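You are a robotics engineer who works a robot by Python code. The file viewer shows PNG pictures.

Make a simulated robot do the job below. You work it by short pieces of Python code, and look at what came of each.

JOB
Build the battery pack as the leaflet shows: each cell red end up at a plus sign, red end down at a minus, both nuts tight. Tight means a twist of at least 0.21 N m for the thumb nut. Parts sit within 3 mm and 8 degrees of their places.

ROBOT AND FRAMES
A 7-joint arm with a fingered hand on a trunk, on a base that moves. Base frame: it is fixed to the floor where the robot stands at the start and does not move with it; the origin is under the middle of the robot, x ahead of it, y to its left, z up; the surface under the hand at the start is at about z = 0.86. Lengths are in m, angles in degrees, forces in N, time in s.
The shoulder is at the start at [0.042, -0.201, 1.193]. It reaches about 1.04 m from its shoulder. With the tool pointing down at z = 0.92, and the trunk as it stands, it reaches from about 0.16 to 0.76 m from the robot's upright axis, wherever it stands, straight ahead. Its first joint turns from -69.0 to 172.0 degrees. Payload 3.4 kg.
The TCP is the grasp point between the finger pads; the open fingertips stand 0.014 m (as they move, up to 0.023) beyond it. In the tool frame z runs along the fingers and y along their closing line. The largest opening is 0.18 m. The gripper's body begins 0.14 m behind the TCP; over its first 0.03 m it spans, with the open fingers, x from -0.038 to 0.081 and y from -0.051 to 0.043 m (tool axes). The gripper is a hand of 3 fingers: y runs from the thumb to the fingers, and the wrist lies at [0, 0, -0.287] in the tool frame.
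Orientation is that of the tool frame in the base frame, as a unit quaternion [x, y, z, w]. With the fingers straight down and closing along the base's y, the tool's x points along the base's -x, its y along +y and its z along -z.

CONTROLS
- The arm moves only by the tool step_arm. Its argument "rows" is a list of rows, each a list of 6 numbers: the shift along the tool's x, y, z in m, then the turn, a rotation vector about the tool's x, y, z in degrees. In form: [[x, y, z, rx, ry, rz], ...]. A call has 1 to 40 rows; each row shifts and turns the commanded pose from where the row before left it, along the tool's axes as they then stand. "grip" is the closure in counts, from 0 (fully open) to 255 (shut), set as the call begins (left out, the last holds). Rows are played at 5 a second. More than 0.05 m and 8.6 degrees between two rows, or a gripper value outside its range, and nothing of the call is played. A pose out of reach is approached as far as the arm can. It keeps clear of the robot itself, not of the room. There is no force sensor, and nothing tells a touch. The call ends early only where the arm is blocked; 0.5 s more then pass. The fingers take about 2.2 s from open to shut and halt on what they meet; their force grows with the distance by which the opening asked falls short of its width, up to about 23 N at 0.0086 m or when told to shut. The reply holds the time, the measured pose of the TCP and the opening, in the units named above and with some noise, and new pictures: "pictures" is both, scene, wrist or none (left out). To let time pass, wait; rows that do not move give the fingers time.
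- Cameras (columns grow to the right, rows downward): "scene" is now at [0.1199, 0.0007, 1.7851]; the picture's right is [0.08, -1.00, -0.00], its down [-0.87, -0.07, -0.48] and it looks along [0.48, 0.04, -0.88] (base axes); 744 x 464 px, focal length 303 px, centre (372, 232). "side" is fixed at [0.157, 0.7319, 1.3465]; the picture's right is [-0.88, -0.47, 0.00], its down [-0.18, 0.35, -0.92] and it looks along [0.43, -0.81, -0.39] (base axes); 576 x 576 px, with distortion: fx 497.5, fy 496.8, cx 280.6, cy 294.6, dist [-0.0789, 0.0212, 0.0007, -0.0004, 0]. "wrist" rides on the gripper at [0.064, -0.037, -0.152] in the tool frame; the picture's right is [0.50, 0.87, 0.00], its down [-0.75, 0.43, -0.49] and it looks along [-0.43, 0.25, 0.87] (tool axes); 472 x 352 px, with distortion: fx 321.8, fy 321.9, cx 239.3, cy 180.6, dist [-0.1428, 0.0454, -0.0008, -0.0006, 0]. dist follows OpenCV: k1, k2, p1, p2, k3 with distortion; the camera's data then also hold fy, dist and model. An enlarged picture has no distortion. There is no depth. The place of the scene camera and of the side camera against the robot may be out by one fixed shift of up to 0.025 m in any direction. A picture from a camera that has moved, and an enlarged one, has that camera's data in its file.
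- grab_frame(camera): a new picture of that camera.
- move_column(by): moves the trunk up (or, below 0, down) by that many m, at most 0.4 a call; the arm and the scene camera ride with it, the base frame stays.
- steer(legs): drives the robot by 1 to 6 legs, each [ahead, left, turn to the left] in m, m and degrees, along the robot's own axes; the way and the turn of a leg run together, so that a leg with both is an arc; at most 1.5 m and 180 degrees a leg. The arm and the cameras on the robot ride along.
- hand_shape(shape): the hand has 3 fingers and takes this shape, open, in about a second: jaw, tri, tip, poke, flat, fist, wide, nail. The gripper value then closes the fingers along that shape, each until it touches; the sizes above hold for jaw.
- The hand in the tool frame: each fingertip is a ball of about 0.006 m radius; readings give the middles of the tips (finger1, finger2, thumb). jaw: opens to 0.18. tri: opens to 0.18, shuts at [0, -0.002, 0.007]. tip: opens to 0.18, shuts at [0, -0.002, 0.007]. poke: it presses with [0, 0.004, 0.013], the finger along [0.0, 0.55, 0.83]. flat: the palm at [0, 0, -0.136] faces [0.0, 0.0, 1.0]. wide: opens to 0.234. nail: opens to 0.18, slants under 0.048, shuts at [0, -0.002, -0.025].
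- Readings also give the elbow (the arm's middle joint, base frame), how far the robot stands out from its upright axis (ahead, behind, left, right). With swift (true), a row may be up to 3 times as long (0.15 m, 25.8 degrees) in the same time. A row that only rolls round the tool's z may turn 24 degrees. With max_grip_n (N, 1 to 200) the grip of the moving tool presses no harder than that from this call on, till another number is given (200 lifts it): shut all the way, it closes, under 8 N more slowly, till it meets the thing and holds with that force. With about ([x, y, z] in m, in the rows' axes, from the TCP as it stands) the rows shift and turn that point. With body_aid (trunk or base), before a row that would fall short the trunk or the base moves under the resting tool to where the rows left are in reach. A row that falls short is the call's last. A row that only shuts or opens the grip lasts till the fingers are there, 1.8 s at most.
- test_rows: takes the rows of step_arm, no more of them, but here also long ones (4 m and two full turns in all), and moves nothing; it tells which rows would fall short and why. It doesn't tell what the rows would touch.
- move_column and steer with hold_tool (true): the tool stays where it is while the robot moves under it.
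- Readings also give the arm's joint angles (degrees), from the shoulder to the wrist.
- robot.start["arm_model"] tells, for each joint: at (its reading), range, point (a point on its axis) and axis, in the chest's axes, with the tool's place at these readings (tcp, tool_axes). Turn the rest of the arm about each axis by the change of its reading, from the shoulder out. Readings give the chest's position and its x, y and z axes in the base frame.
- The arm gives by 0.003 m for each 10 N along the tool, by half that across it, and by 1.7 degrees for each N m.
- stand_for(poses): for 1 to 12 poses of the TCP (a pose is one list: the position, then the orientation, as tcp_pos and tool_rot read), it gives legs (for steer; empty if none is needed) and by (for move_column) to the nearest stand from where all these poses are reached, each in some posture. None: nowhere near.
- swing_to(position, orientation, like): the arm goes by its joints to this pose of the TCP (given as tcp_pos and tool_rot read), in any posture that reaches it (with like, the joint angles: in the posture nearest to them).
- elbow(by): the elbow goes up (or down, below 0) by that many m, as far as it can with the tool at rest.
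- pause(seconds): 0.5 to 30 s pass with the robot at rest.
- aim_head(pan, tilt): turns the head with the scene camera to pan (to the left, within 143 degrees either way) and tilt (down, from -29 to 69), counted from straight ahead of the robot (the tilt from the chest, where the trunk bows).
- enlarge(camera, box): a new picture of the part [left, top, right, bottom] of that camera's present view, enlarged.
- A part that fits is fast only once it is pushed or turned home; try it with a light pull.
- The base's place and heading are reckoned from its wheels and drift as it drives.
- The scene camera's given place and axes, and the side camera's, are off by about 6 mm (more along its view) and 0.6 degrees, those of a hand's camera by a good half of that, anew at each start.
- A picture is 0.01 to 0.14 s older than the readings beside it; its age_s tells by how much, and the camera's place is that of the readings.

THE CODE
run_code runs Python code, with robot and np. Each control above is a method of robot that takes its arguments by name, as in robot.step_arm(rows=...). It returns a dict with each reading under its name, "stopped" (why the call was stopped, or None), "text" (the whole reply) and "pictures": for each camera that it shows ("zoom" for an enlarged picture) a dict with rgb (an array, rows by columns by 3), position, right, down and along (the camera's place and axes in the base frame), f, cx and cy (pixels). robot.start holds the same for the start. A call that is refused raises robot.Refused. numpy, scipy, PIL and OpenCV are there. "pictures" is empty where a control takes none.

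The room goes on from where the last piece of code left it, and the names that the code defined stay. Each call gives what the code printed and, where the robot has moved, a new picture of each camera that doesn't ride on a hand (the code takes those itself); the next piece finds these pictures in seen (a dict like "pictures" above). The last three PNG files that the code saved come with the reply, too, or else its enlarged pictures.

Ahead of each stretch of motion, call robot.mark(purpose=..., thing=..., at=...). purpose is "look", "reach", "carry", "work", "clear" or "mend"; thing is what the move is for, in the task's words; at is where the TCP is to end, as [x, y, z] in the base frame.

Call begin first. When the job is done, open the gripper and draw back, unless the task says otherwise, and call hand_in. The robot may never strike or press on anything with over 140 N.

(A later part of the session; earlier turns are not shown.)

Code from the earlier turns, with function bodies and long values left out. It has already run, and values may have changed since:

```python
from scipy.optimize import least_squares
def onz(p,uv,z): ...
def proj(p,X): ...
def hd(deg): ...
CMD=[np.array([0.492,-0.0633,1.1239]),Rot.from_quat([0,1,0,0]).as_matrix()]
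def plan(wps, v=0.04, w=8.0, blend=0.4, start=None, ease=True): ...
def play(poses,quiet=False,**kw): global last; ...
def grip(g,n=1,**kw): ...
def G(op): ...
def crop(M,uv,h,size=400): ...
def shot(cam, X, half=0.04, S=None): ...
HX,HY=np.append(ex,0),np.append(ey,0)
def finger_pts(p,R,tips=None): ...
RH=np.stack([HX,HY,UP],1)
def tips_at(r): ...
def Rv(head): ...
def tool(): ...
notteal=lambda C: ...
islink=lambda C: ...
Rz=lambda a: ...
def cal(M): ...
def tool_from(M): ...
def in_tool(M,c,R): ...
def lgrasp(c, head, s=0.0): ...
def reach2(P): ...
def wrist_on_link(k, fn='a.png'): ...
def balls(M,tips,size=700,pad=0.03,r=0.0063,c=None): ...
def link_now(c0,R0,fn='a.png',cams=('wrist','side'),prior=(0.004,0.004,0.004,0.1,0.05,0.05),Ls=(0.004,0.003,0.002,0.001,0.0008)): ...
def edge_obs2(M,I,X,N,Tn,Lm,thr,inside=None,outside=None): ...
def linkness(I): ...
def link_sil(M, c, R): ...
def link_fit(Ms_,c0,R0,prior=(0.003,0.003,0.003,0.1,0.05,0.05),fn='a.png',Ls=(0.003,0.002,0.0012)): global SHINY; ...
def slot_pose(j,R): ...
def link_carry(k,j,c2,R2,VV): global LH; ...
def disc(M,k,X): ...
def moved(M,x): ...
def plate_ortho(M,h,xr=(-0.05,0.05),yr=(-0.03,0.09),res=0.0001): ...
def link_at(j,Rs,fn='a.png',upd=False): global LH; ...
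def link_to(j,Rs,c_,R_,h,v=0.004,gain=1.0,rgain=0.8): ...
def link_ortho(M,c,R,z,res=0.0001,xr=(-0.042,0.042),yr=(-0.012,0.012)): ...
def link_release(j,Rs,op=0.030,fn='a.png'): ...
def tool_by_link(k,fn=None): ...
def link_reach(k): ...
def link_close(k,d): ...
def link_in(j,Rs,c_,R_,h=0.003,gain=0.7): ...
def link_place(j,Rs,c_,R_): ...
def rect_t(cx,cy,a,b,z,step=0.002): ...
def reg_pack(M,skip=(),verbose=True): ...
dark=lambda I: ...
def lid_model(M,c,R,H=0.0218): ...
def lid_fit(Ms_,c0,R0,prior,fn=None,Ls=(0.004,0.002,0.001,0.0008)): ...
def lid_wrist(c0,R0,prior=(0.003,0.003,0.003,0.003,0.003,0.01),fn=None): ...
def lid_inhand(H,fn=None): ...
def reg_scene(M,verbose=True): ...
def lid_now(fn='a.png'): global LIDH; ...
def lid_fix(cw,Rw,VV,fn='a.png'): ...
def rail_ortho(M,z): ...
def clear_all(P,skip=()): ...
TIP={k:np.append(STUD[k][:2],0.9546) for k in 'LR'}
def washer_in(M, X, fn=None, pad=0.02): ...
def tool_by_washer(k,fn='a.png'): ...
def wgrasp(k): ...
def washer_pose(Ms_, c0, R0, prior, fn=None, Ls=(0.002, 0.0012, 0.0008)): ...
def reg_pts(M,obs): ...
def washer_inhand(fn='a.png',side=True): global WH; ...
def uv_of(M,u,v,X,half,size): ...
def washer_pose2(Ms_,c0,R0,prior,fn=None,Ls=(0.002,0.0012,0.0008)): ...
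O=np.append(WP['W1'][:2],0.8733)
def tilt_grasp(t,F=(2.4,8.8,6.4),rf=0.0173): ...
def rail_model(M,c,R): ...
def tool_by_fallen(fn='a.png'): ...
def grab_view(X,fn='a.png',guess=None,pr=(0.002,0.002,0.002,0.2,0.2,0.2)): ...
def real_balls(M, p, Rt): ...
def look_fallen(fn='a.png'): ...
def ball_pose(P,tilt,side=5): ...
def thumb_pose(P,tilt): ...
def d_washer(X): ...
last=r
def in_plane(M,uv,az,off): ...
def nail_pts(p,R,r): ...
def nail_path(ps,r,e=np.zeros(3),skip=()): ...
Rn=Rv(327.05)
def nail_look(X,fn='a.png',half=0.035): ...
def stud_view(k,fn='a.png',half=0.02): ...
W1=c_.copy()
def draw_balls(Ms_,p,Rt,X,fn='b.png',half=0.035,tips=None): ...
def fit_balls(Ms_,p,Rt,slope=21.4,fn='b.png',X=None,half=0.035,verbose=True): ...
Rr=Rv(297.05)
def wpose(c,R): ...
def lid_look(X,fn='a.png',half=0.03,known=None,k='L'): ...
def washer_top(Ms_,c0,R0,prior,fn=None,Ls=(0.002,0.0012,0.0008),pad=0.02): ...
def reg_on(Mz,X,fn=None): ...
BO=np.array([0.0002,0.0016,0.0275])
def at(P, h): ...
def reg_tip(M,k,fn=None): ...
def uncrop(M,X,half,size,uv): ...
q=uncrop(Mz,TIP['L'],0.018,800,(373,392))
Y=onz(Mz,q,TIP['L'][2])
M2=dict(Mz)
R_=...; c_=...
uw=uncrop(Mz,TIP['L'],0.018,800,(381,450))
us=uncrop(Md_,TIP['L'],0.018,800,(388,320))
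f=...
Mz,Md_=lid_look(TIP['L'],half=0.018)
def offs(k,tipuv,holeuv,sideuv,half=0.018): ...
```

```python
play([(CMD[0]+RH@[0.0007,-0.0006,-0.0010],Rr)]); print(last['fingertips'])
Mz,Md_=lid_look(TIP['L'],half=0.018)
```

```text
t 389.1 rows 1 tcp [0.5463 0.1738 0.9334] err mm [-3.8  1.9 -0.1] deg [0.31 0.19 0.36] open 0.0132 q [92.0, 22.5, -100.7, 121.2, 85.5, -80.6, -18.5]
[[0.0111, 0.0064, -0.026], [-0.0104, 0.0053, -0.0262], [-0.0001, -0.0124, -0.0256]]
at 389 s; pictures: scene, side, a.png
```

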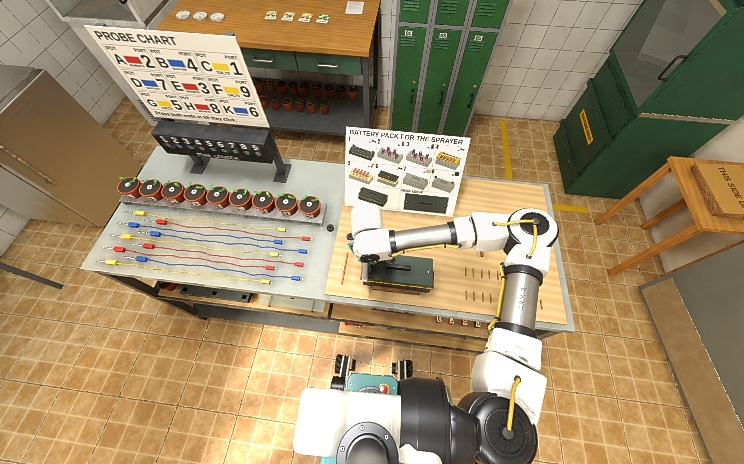

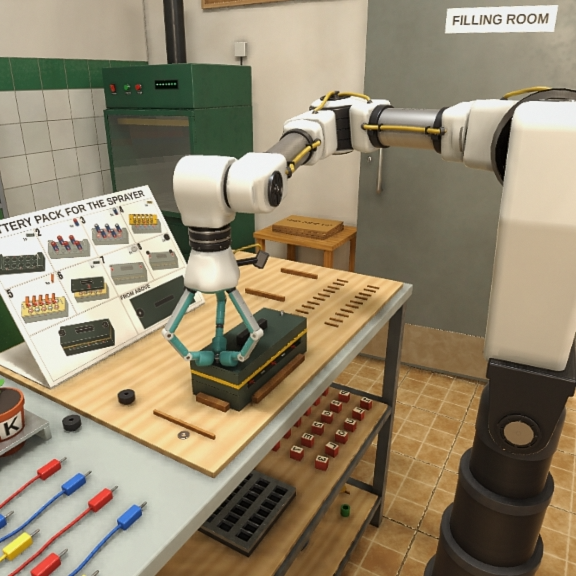

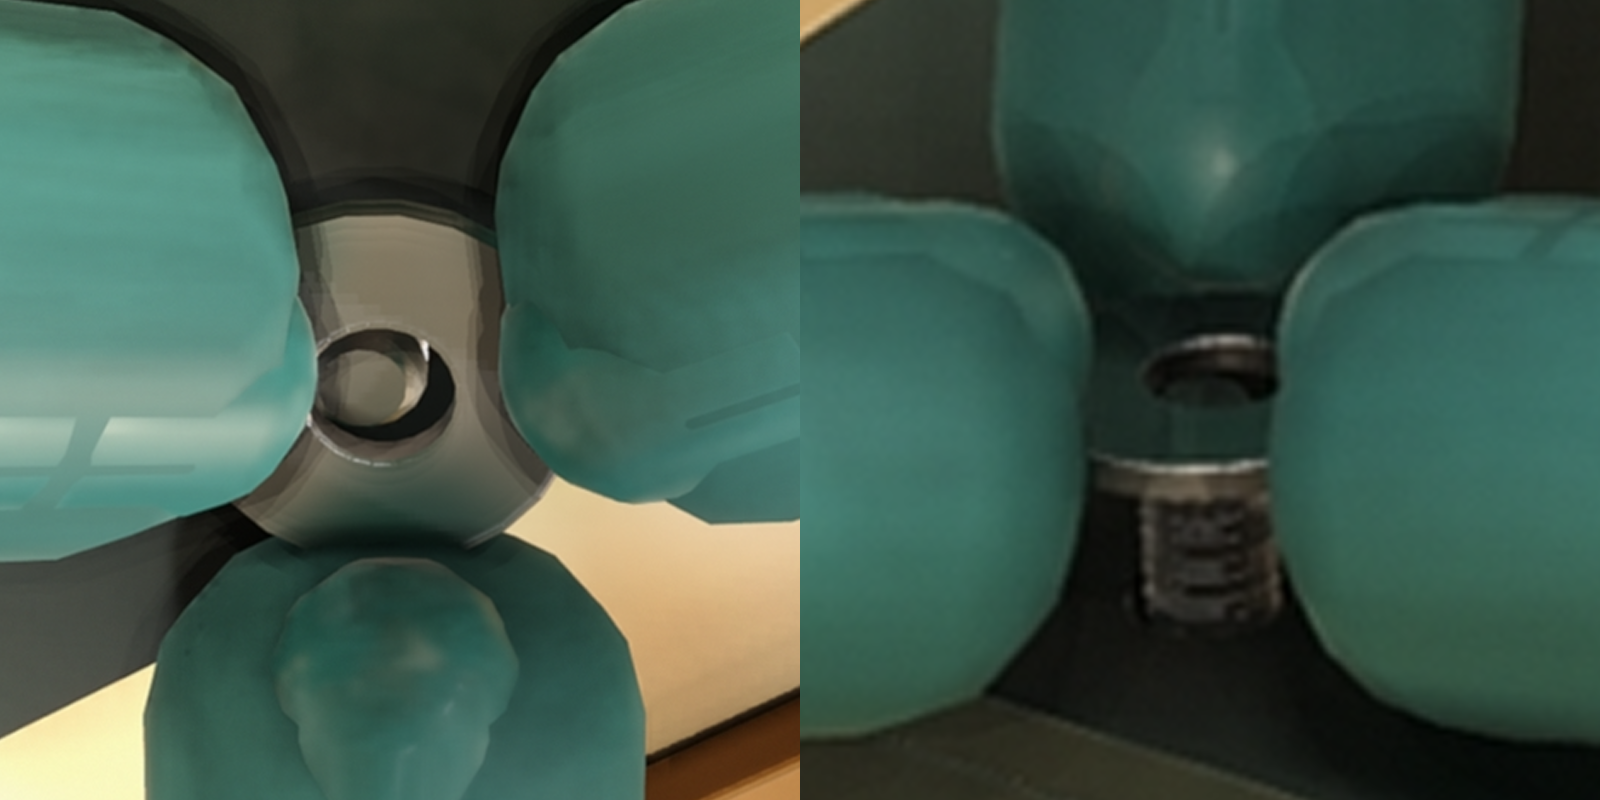

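```python
x=offs('L',(362,387),(381,394),(421,373))
```

```text
washer top - tip (board axes, mm) [-1.1  -0.14  1.65] res [ 0.03 -0.05 -0.05 -0.02]
at 389 s; pictures: none, as the robot has not moved
```

```python
c0=CMD[0].copy()
play([(c0+RH@[0.0010,0.0001,-0.0004],Rr),(c0+RH@[0.0011,0.0001,-0.002],Rr),(c0+RH@[0.0011,0.0001,-0.005],Rr),(c0+RH@[0.0011,0.0001,-0.008],Rr)]); print(last['fingertips'])
Mz,Md_=lid_look(TIP['L']-[0,0,0.004],half=0.018)
```

```text
t 390.5 rows 4 tcp [0.5471 0.1716 0.9277] err mm [-4.1 -0.3  2.2] deg [0.17 0.28 0.38] open 0.013 q [91.4, 22.6, -101.2, 120.8, 84.6, -80.2, -18.8]
[[0.01, 0.0062, -0.0258], [-0.0095, 0.0057, -0.0262], [0.0008, -0.011, -0.0256]]
at 390 s; pictures: scene, side, a.png
```

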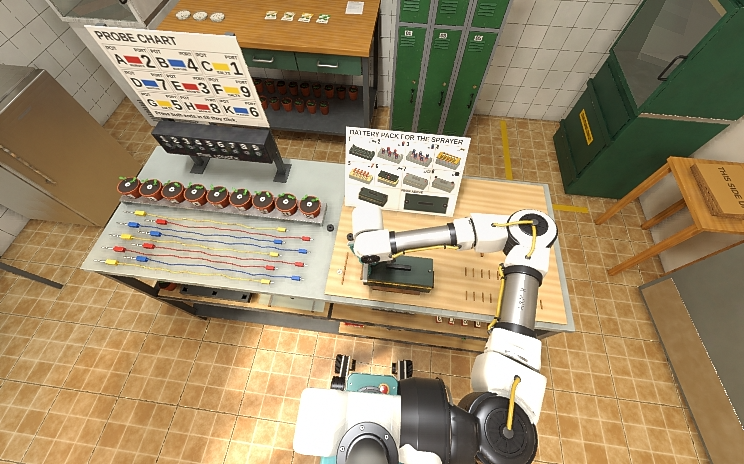

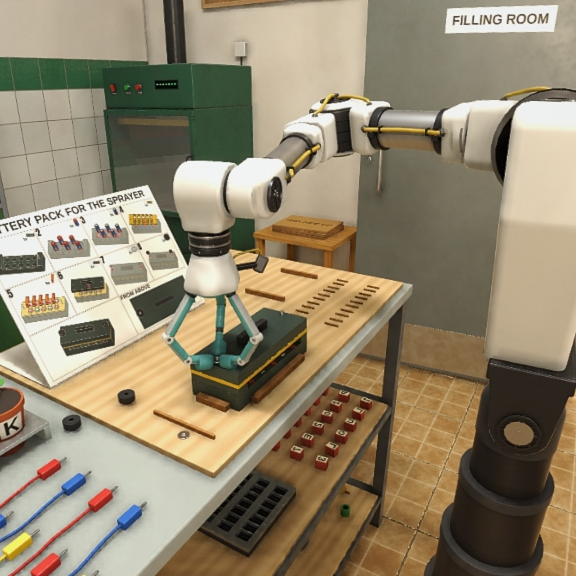

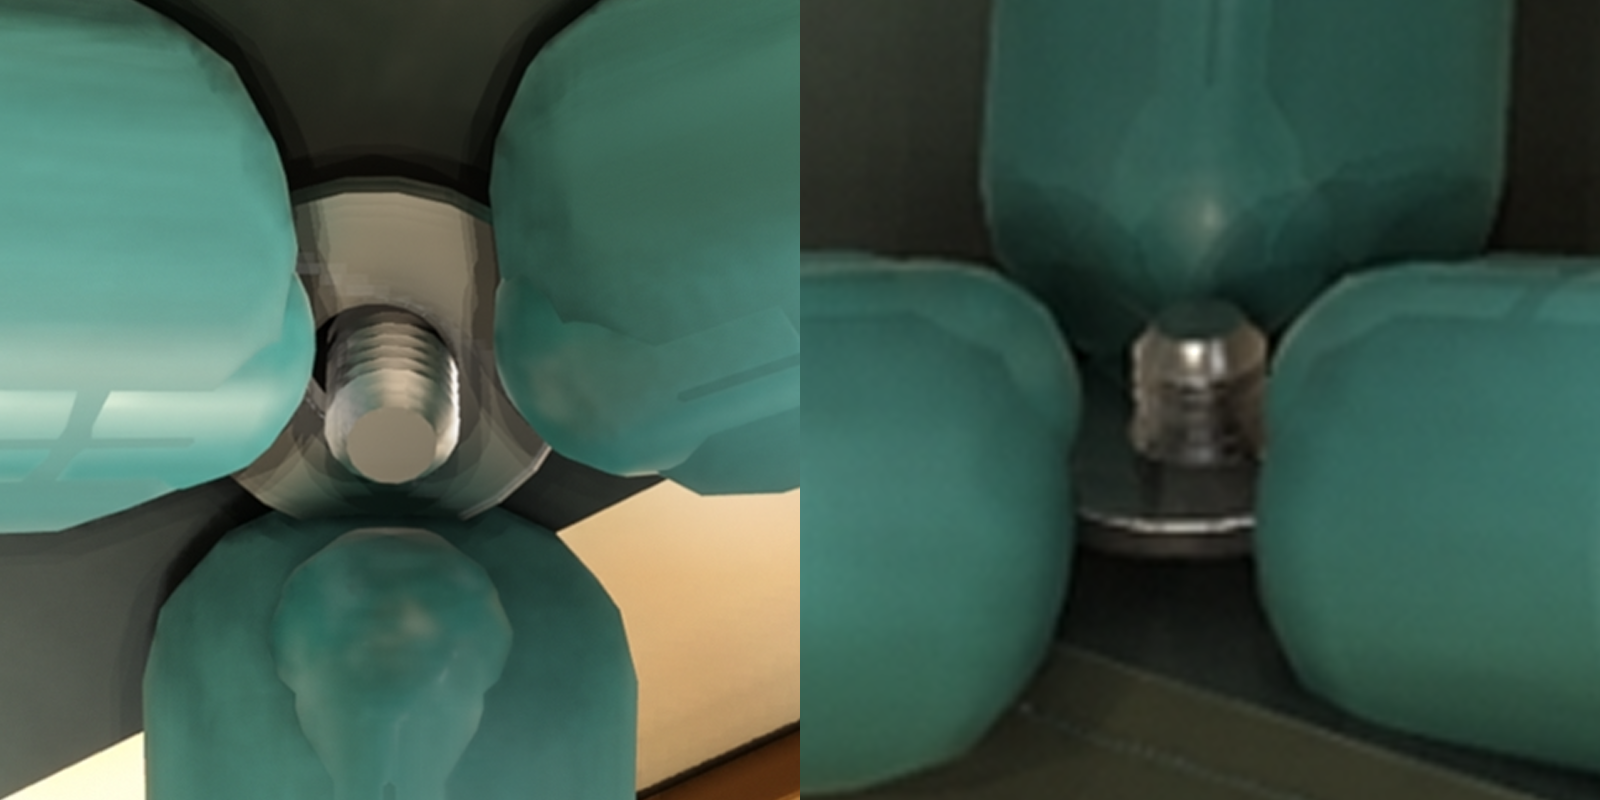

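```python
robot.mark(purpose='clear',thing='washer',at=[float(x) for x in np.round(CMD[0]+[0,0,0.02],4)])
c0=CMD[0].copy()
play([(c0+[0,0,-0.0008],Rr),(c0+[0,0,-0.0008],Rr),(c0+[0,0,0.0005],Rr)],grip=G(0.0265),max_grip_n=200); print(last['fingertips'])
Mz,Md_=lid_look(TIP['L']-[0,0,0.004],half=0.018,fn='b.png')
BZ=0.8733
def atb(P,h): return np.array([P[0],P[1],BZ+h])-BO
fT=hd(327.05)*0.0193
wp=[(c0+[0,0.002,0.020],Rr,0.010),(c0+[-0.01,0.10,0.020],Rv(320),0.03),(atb(W1-fT,0.030),Rn,0.025),(atb(W1-fT,0.0125),Rn,0.008)]
ps=plan(wp,v=0.02,blend=0.45); print(len(ps),nail_path(ps,0.0195,BO-[0,0,0.0247]))
print([np.round(q+BO,3).tolist() for q,R in ps])
```

```text
t 392.2 rows 3 tcp [0.5482 0.1714 0.9264] err mm [-3.  -0.5  0.4] deg [0.31 0.19 0.38] open 0.0266 q [91.4, 22.6, -101.2, 120.7, 84.6, -80.2, -18.9]
[[0.0166, 0.0096, -0.0249], [-0.0167, 0.0105, -0.024], [-0.0001, -0.02, -0.0249]]
12 {'pack': 3.8, 'handle': 19.1, 'stud': 9.0, 'rail': 5.1, 'board': 6.0}
[[0.551, 0.174, 0.958], [0.551, 0.177, 0.967], [0.55, 0.191, 0.972], [0.548, 0.213, 0.973], [0.545, 0.241, 0.972], [0.541, 0.266, 0.964], [0.537, 0.278, 0.943], [0.533, 0.281, 0.922], [0.531, 0.283, 0.907], [0.53, 0.284, 0.897], [0.53, 0.284, 0.89], [0.53, 0.284, 0.886]]
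at 392 s; pictures: scene, side, b.png
```

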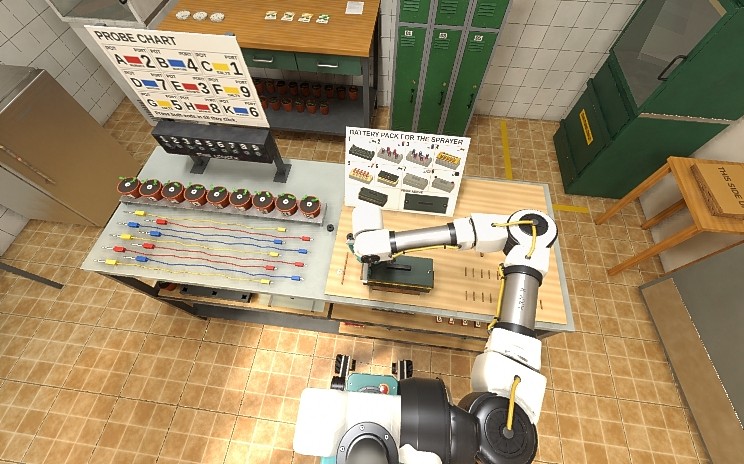

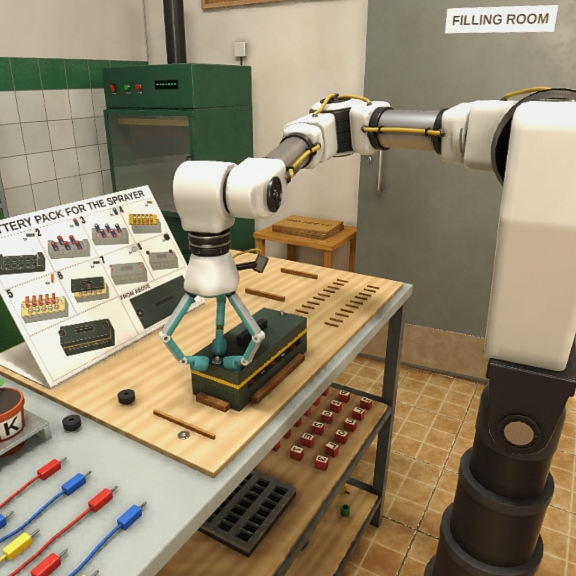

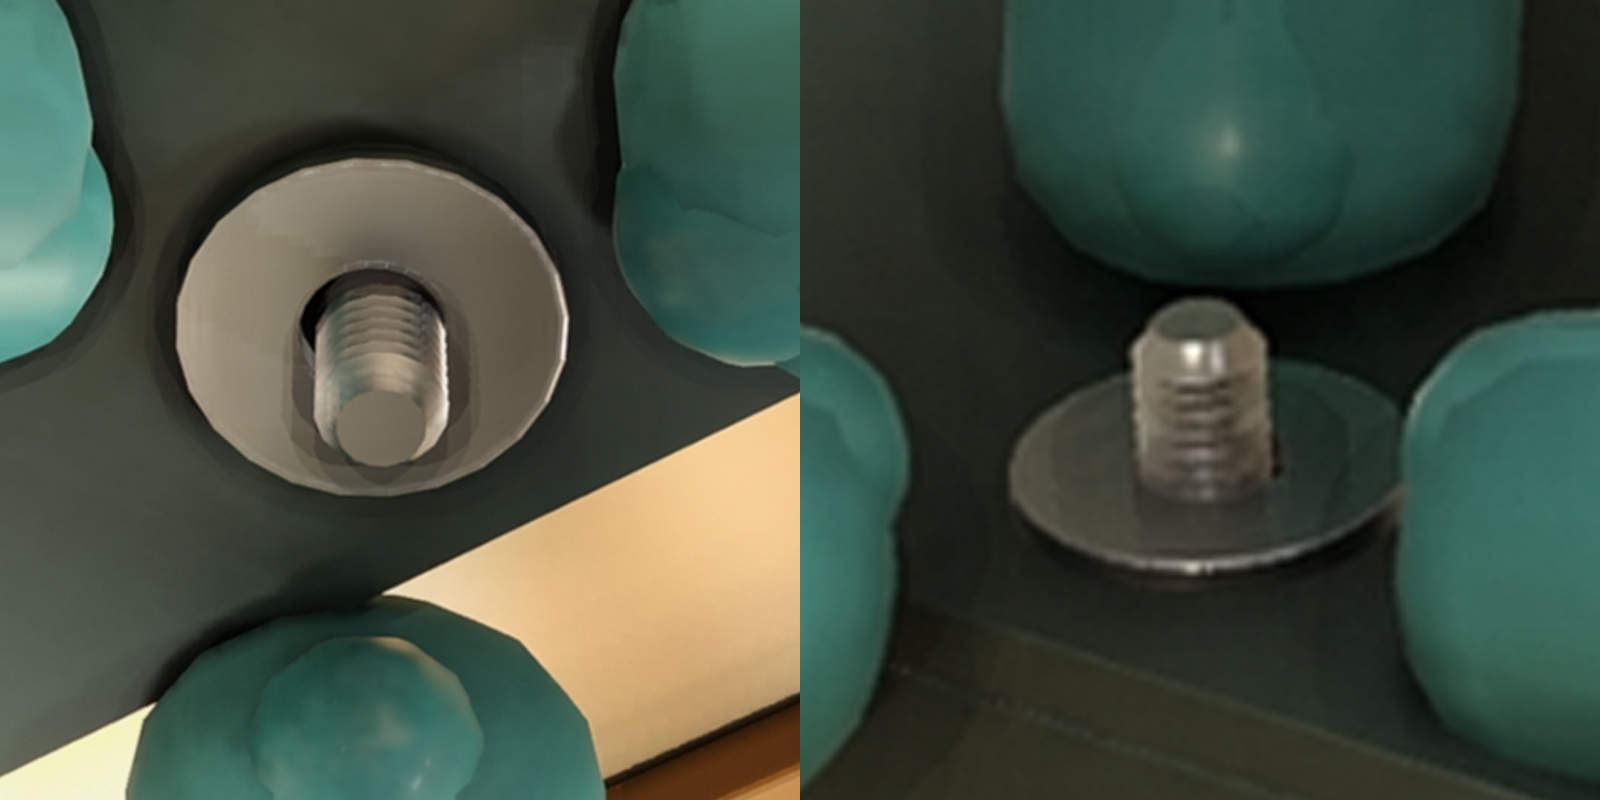

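```python
Md_=cal(shot('side',W1,0.04)); c_,R_=washer_pose2([Md_],W1,RH,(0.003,0.003,0.00005,0.005,0.005,0.005),fn='c.png',Ls=(0.003,0.002,0.0012,0.0008)); W1=c_.copy(); print(np.round(RH.T@(W1-O)*1000,1))
wp=[(c0+[0,0.002,0.020],Rr,0.010),(c0+[-0.01,0.10,0.020],Rv(320),0.03),(atb(W1-fT,0.030),Rn,0.025),(atb(W1-fT,0.0125),Rn,0.008)]
ps=plan(wp,v=0.02,blend=0.45)
robot.mark(purpose='mend',thing='washer',at=[float(x) for x in np.round(ps[-1][0],4)])
play(ps); print(last['fingertips'])
Mz,Md_=lid_look(W1,half=0.035); p,Rt=tool_from(Mz)
B=fit_balls([Mz,Md_],p,Rt,X=W1); print(np.round((B-O)@RH*1000,1),'ball-CMD',np.round((B.mean(0)-CMD[0])*1000,1))
```

```text
sil ['side'] [90] med 0.18 sd [0.08 0.08 0.05] [0.26 0.26 0.29]
[15.4 15.9  1.6]
t 395.0 rows 12 tcp [0.5254 0.2821 0.8592] err mm [-4.2 -0.8  0.9] deg [-0.06  0.36  0.34] open 0.0258 q [86.7, 5.3, -105.9, 108.5, 80.4, -76.0, -42.5]
[[0.0166, 0.0096, -0.0249], [-0.0167, 0.0105, -0.024], [0.0, -0.0202, -0.0234]]
   balls n [[12, 21], [0, 23], [25, 0]] common shift [-0.   0.7  0.4] each [[0.0, 0.0, -0.0], [0.6, 1.0, 0.6], [-0.7, 1.0, 0.5]]
[[-17.6  13.7  12.4]
 [ -1.3  44.1  12.1]
 [ 15.8  14.3  11.3]] ball-CMD [ 0.4  0.1 26.9]
at 395 s; pictures: scene, side, c.png, a.png, b.png
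```

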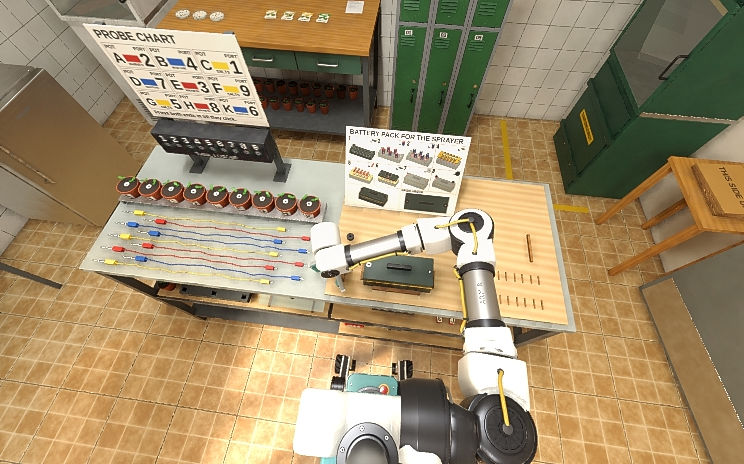

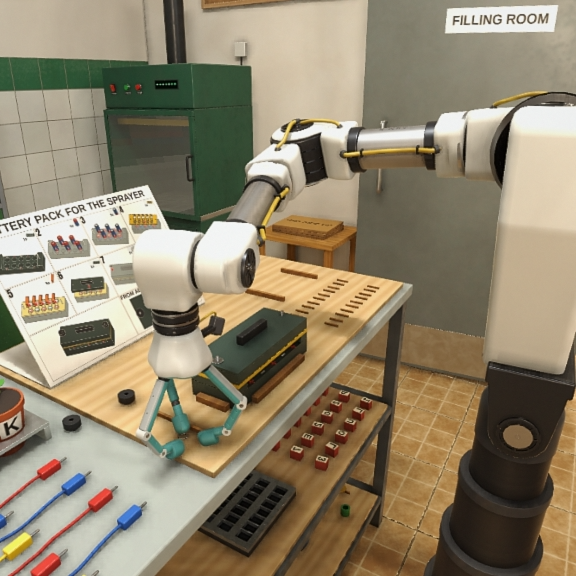

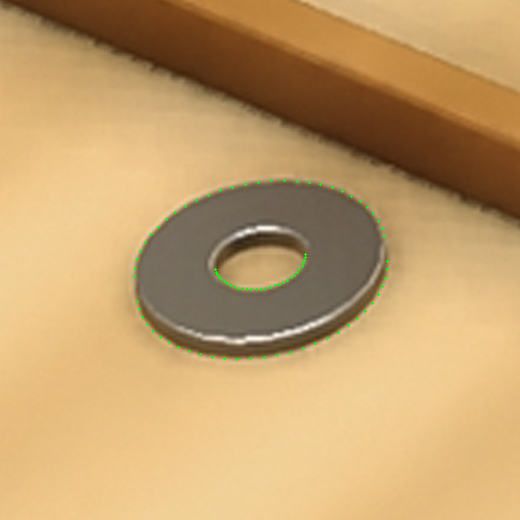

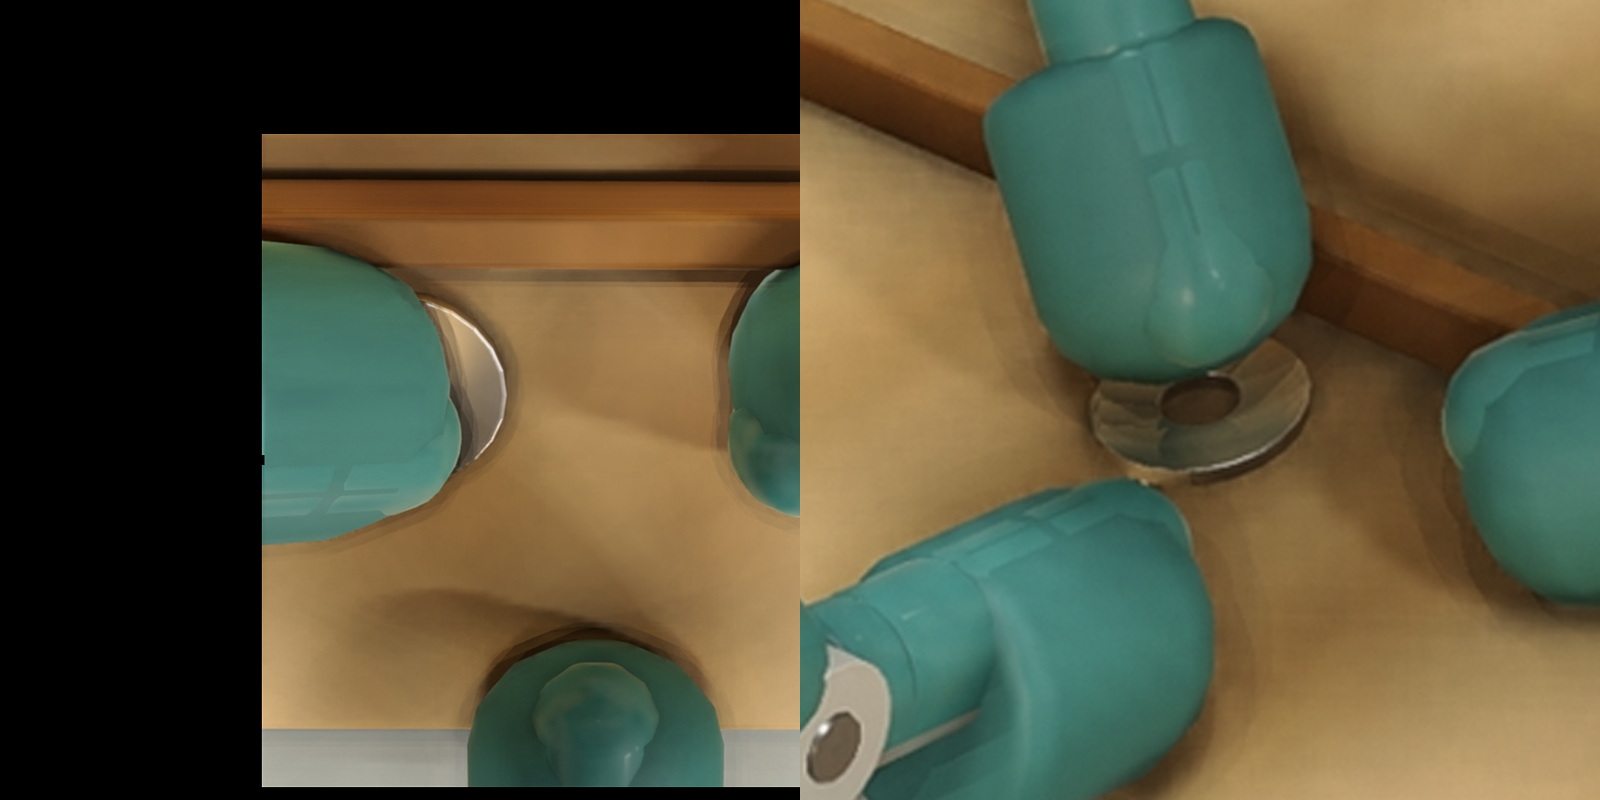

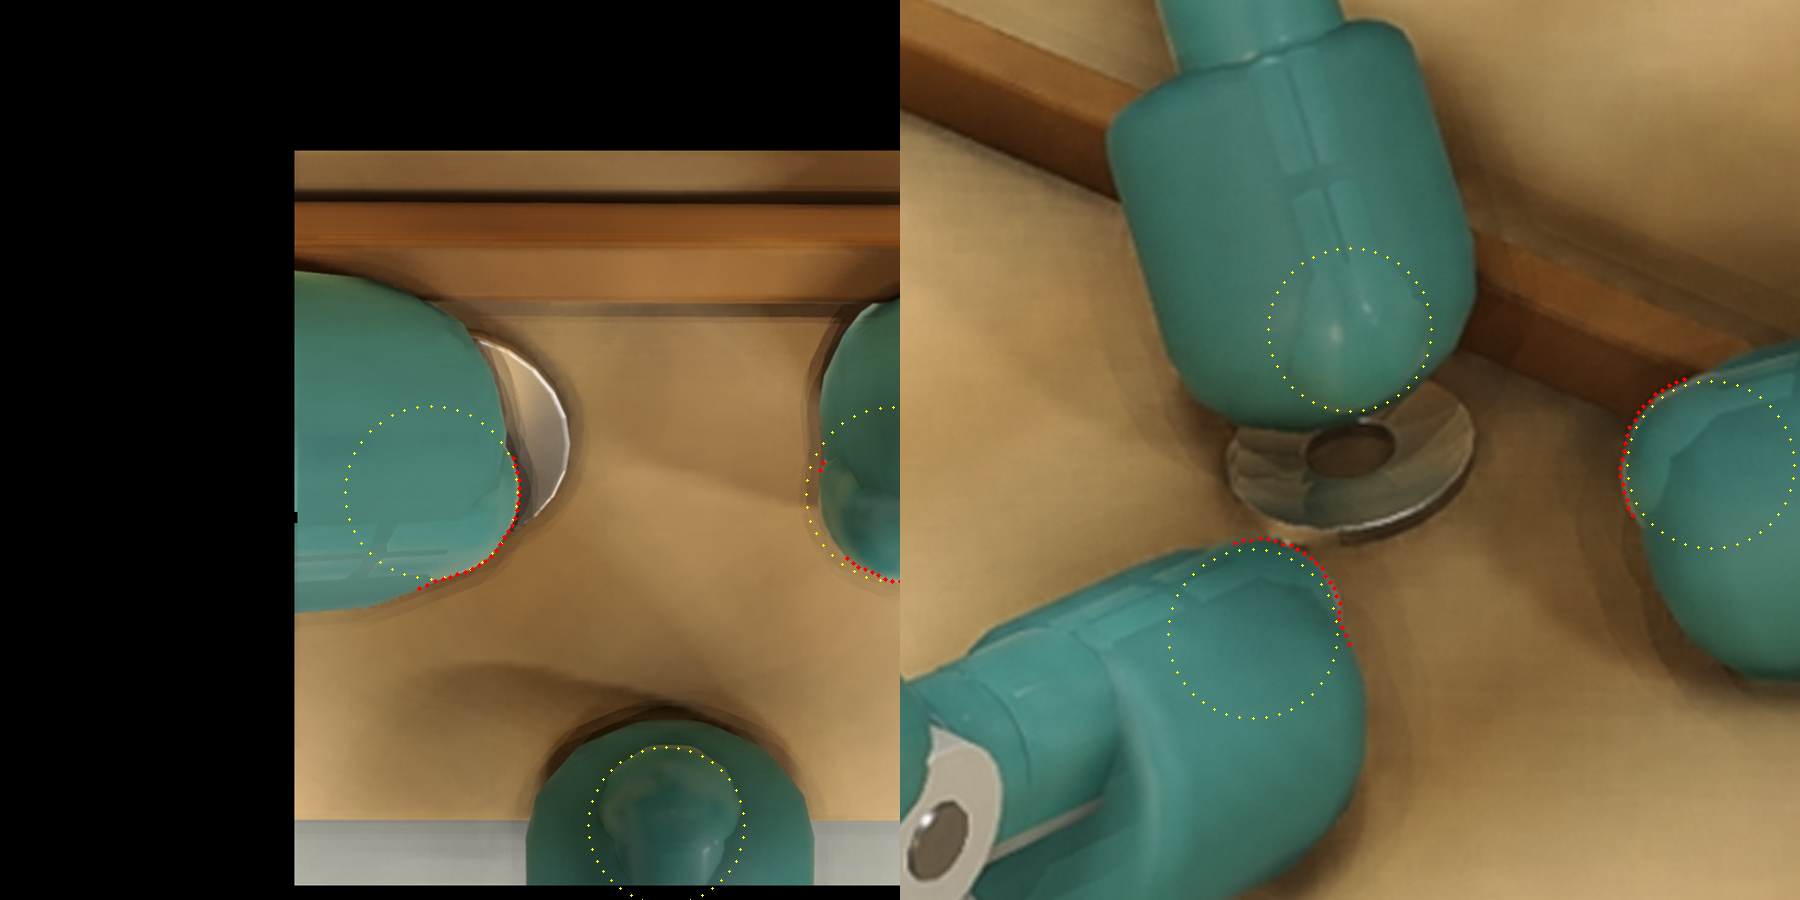

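```python
c0=CMD[0].copy(); Wt=W1+HY*0.0125
a=c0+RH@[0,0.0016,-0.0053]; b=a+HY*0.0125
wp=[(a,Rn,0.003),(b,Rn,0.005),(b+[0,0,0.0055],Rn,0.004),(np.array([Wt[0],Wt[1],BZ+0.0125])-[0.0008,0.0003,0.027],Rn,0.010)]
ps=plan(wp,v=0.005,blend=0.2); print(len(ps),nail_path(ps,0.0195,np.array([0.0004,0.0001,0.0027])))
print([np.round(RH.T@(q+[0.0004,0.0001,0.0263]+fT-O)*1000,1).tolist() for q,R in ps])
robot.mark(purpose='mend',thing='washer',at=[float(x) for x in np.round(ps[-1][0],4)])
play(ps); print(last['fingertips'])
Mz,Md_=lid_look(Wt,half=0.03)
c_,R_=washer_pose2([Md_],Wt,RH,(0.003,0.003,0.00005,0.005,0.005,0.005),fn='c.png',Ls=(0.004,0.003,0.002,0.0012,0.0008)); print(np.round(RH.T@(c_-O)*1000,1))
```

```text
9 {'rail': 1.8, 'board': 0.6}
[[15.7, 14.8, 10.0], [15.7, 15.6, 7.3], [15.7, 18.7, 6.0], [15.7, 23.3, 6.0], [15.7, 27.8, 6.2], [15.7, 28.5, 9.7], [20.0, 25.8, 11.6], [27.8, 21.0, 11.7], [31.7, 18.5, 11.8]]
t 397.2 rows 9 tcp [0.5426 0.2871 0.8594] err mm [-3.2  0.9  0.6] deg [0.09 0.31 0.34] open 0.0272 q [86.4, 4.8, -105.3, 105.5, 81.1, -76.1, -45.1]
[[0.0166, 0.0096, -0.0249], [-0.0167, 0.0105, -0.024], [0.0003, -0.02, -0.0253]]
   sil ['side'] [39] med 0.39 sd [0.13 0.17 0.05] [0.28 0.28 0.29]
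[17.6 27.9  1.6]
at 397 s; pictures: scene, side, a.png, c.png
```

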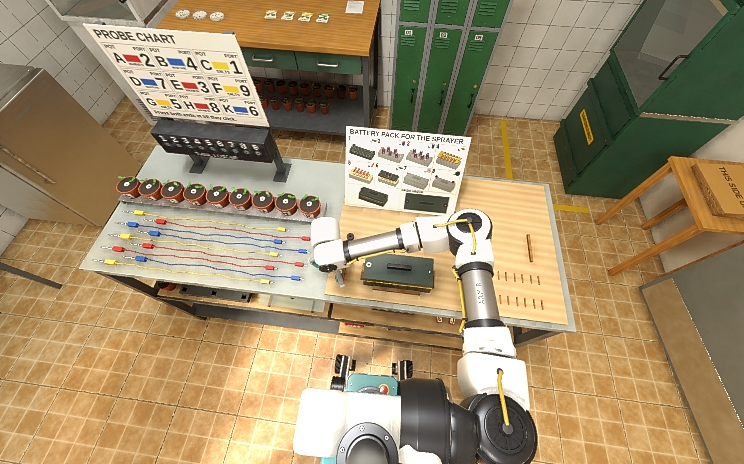

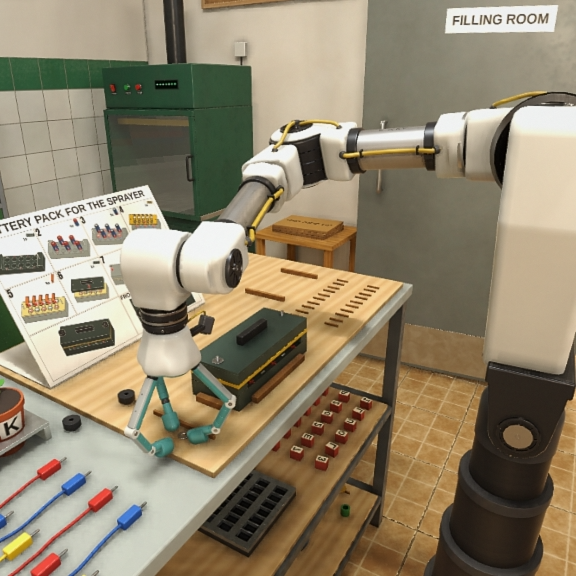

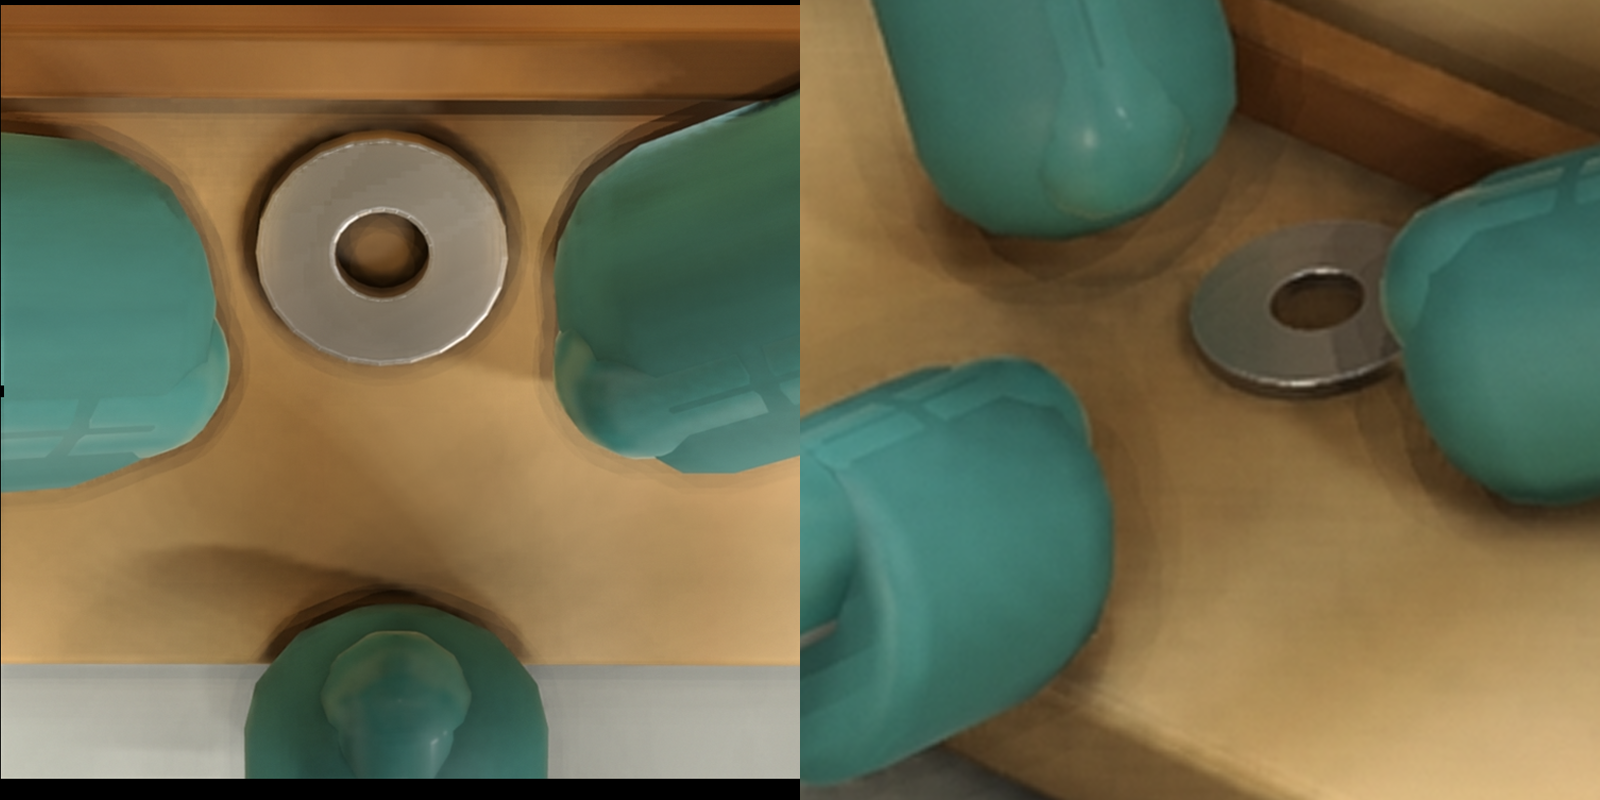

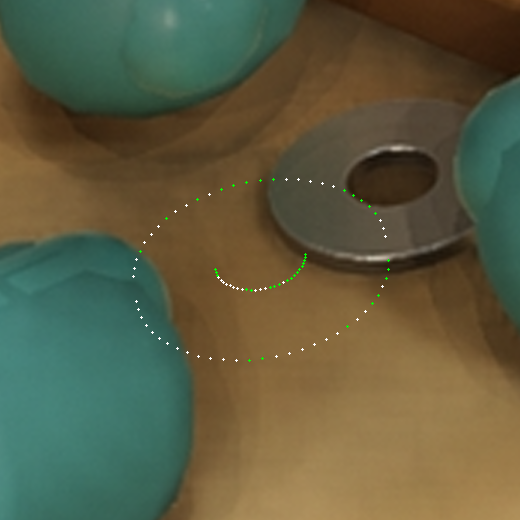

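```python
c_,R_=washer_pose2([Md_],W1,RH,(0.003,0.003,0.00005,0.005,0.005,0.005),fn='c.png',Ls=(0.003,0.002,0.0012,0.0008)); print(np.round(RH.T@(c_-O)*1000,2),np.round(RH.T@(c_-W1)*1000,2)); W1=c_.copy()
c2,R2=washer_pose2([Mz],W1,RH,(0.004,0.004,0.00005,0.005,0.005,0.005),Ls=(0.003,0.002,0.0012,0.0008)); Mz=dict(Mz); Mz['position']=Mz['position']+(W1-c2); print(np.round((W1-c2)*1000,1))
p,Rt=tool_from(Mz); B=fit_balls([Mz,Md_],p,Rt,X=W1); print(np.round((B-O)@RH*1000,1),'ball-CMD',np.round((B.mean(0)-CMD[0])*1000,1))
print(robot.start['text'][:3000])
```

```text
sil ['side'] [71] med 0.16 sd [0.09 0.09 0.05] [0.27 0.27 0.29]
[15.41 15.93  1.6 ] [ 0.02  0.03 -0.  ]
   sil ['wrist'] [90] med 0.29 sd [0.06 0.07 0.05] [0.28 0.28 0.29]
[-1.4 -0.3 -0. ]
   balls n [[17, 21], [0, 23], [25, 0]] common shift [-0.3  0.1  0.4] each [[-0.9, -0.2, 0.3], [0.2, 0.5, 0.5], [-0.1, 0.1, 0.5]]
[[-2.6 18.9 12.7]
 [14.1 49.  12. ]
 [32.  18.8 13.1]] ball-CMD [-0.1  0.8 27.1]
time: 0.0
tcp_pos: [0.4919, -0.0631, 1.1241]
tool_rot: [0.0, 1.0, 0.0, 0.001]
opening: 0.18
shape: jaw
fingertips: [[0.0825, 0.048, 0.0069], [-0.0829, 0.0476, 0.0065], [0.0001, -0.0962, 0.0072]]
joint angles: [101.8, 30.6, -63.1, 113.0, 109.5, -115.2, -1.7]
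elbow: [0.3821, -0.3711, 1.2508]
trunk travel left (down, up): [-0.3, 0.242]
robot x, y, heading: [-0.0011, -0.0004, 0.2]
stands out: [0.585, 0.255, 0.236, 0.455]
chest position: [0.0254, -0.0039, 1.1943]
chest axes: [[0.9972, 0.0002, -0.0754], [0.0, 1.0, 0.0033], [0.0754, -0.0033, 0.9971]]
head pan, tilt: [4.7, 61.1]
at 397 s; pictures: c.png, b.png
```

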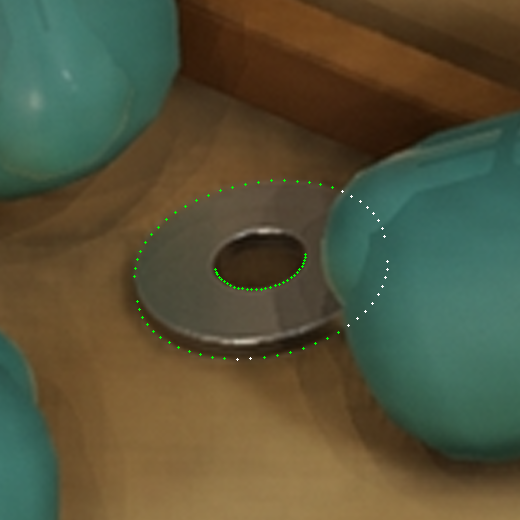

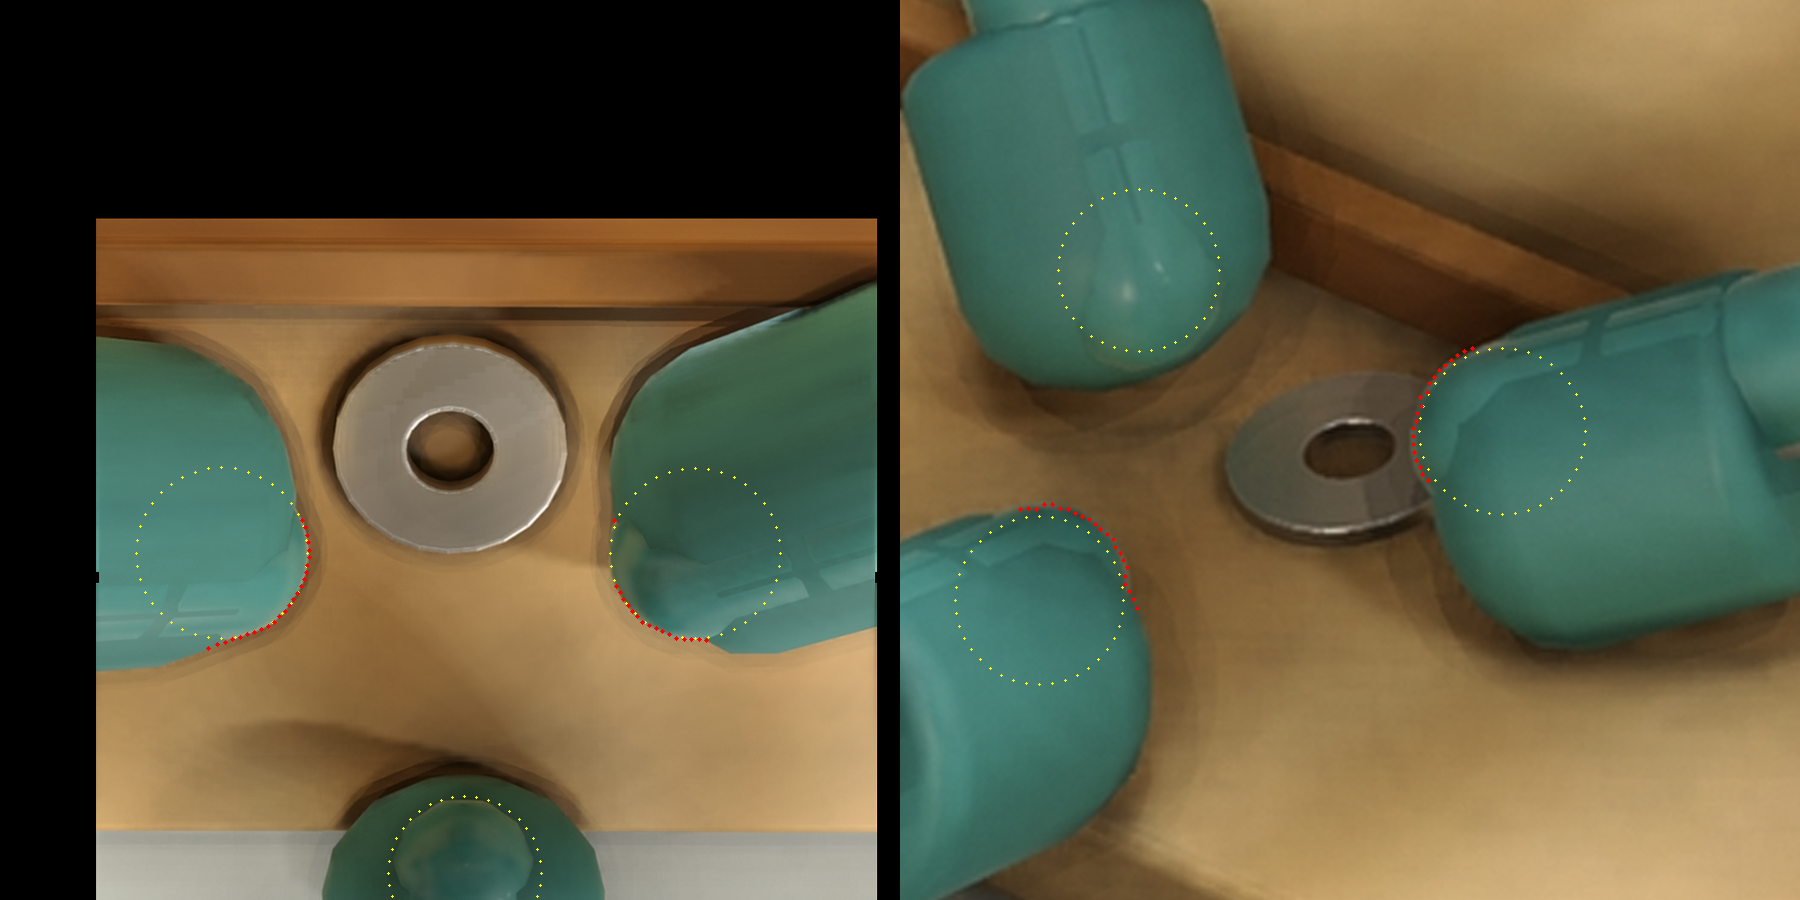

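```python
top=np.array([W1[0]-0.0003,W1[1]-0.0002,0.914])
F=finger_pts(top,Rn,tips_at(0.096)); print({k:round(v*1000) for k,v in clear_all(F).items()})
robot.mark(purpose='mend',thing='washer',at=[float(x) for x in np.round([W1[0],W1[1],0.888],4)])
play(plan([(top,Rn)],v=0.02))
r=robot.hand_shape(shape='jaw'); last=r
grip(G(0.012),max_grip_n=200); print(last['fingertips'])
play(plan([(np.array([top[0],top[1],0.8945]),Rn)],v=0.008)); print(last['fingertips'])
def board_look(X,half=0.03,slope=21.4):
    Mz,Md_=lid_look(X,half=half)
    c2,R2=washer_pose2([Mz],X,RH,(0.004,0.004,0.00005,0.005,0.005,0.005),Ls=(0.003,0.002,0.0012,0.0008)); Mz=dict(Mz); Mz['position']=Mz['position']+(X-c2); print('   wrist shift',np.round((X-c2)*1000,1))
    p,Rt=tool_from(Mz); B=fit_balls([Mz,Md_],p,Rt,X=X,slope=slope); print(np.round((B-O)@RH*1000,1).tolist(),'centre - washer',np.round(RH.T@(B.mean(0)-X)*1000,1),'ball-CMD',np.round((B.mean(0)-CMD[0])*1000,1)); return Mz,Md_,B
Mz,Md_,B=board_look(W1,slope=48)
```

```text
{'pack': 41, 'handle': 125, 'stud': 76, 'rail': 34, 'board': 28, 'nutNA': 43, 'nutNB': 126, 'leaflet': 175}
t 398.4 rows 4 tcp [0.5411 0.2735 0.9171] err mm [-4.6 -0.3  3.1] deg [0.09 0.31 0.34] open 0.0272 q [90.7, 7.7, -100.8, 110.1, 85.8, -79.9, -44.7]
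t 402.1 rows 1 tcp [0.5412 0.2735 0.917 ] err mm [-4.5 -0.3  3. ] deg [0.09 0.31 0.34] open 0.0126 q [90.7, 7.6, -100.8, 110.0, 85.9, -79.9, -44.7]
[[0.0099, 0.0061, 0.0072], [-0.0101, 0.0059, 0.007], [0.0003, -0.0118, 0.0069]]
t 403.3 rows 4 tcp [0.5404 0.2749 0.8949] err mm [-5.3  1.1  0.4] deg [0.09 0.31 0.34] open 0.0124 q [89.4, 7.1, -102.9, 108.9, 84.1, -78.2, -44.8]
[[0.0099, 0.0061, 0.0072], [-0.0107, 0.0065, 0.0067], [0.0003, -0.0118, 0.0069]]
   sil ['wrist'] [61] med 0.2 sd [0.09 0.07 0.05] [0.28 0.29 0.29]
   wrist shift [-0.2  1.4  0. ]
   balls n [[17, 20], [18, 16], [26, 13]] common shift [-0.2 -0.9  1.5] each [[-0.5, -0.9, 1.7], [-0.2, -1.1, 1.5], [0.1, -0.8, 1.4]]
[[4.3, 10.5, 16.1], [14.4, 28.5, 16.4], [25.1, 10.2, 16.0]] centre - washer [-0.8  0.5 14.6] ball-CMD [-0.5  0.7 -5. ]
at 403 s; pictures: scene, side, a.png, b.png
```

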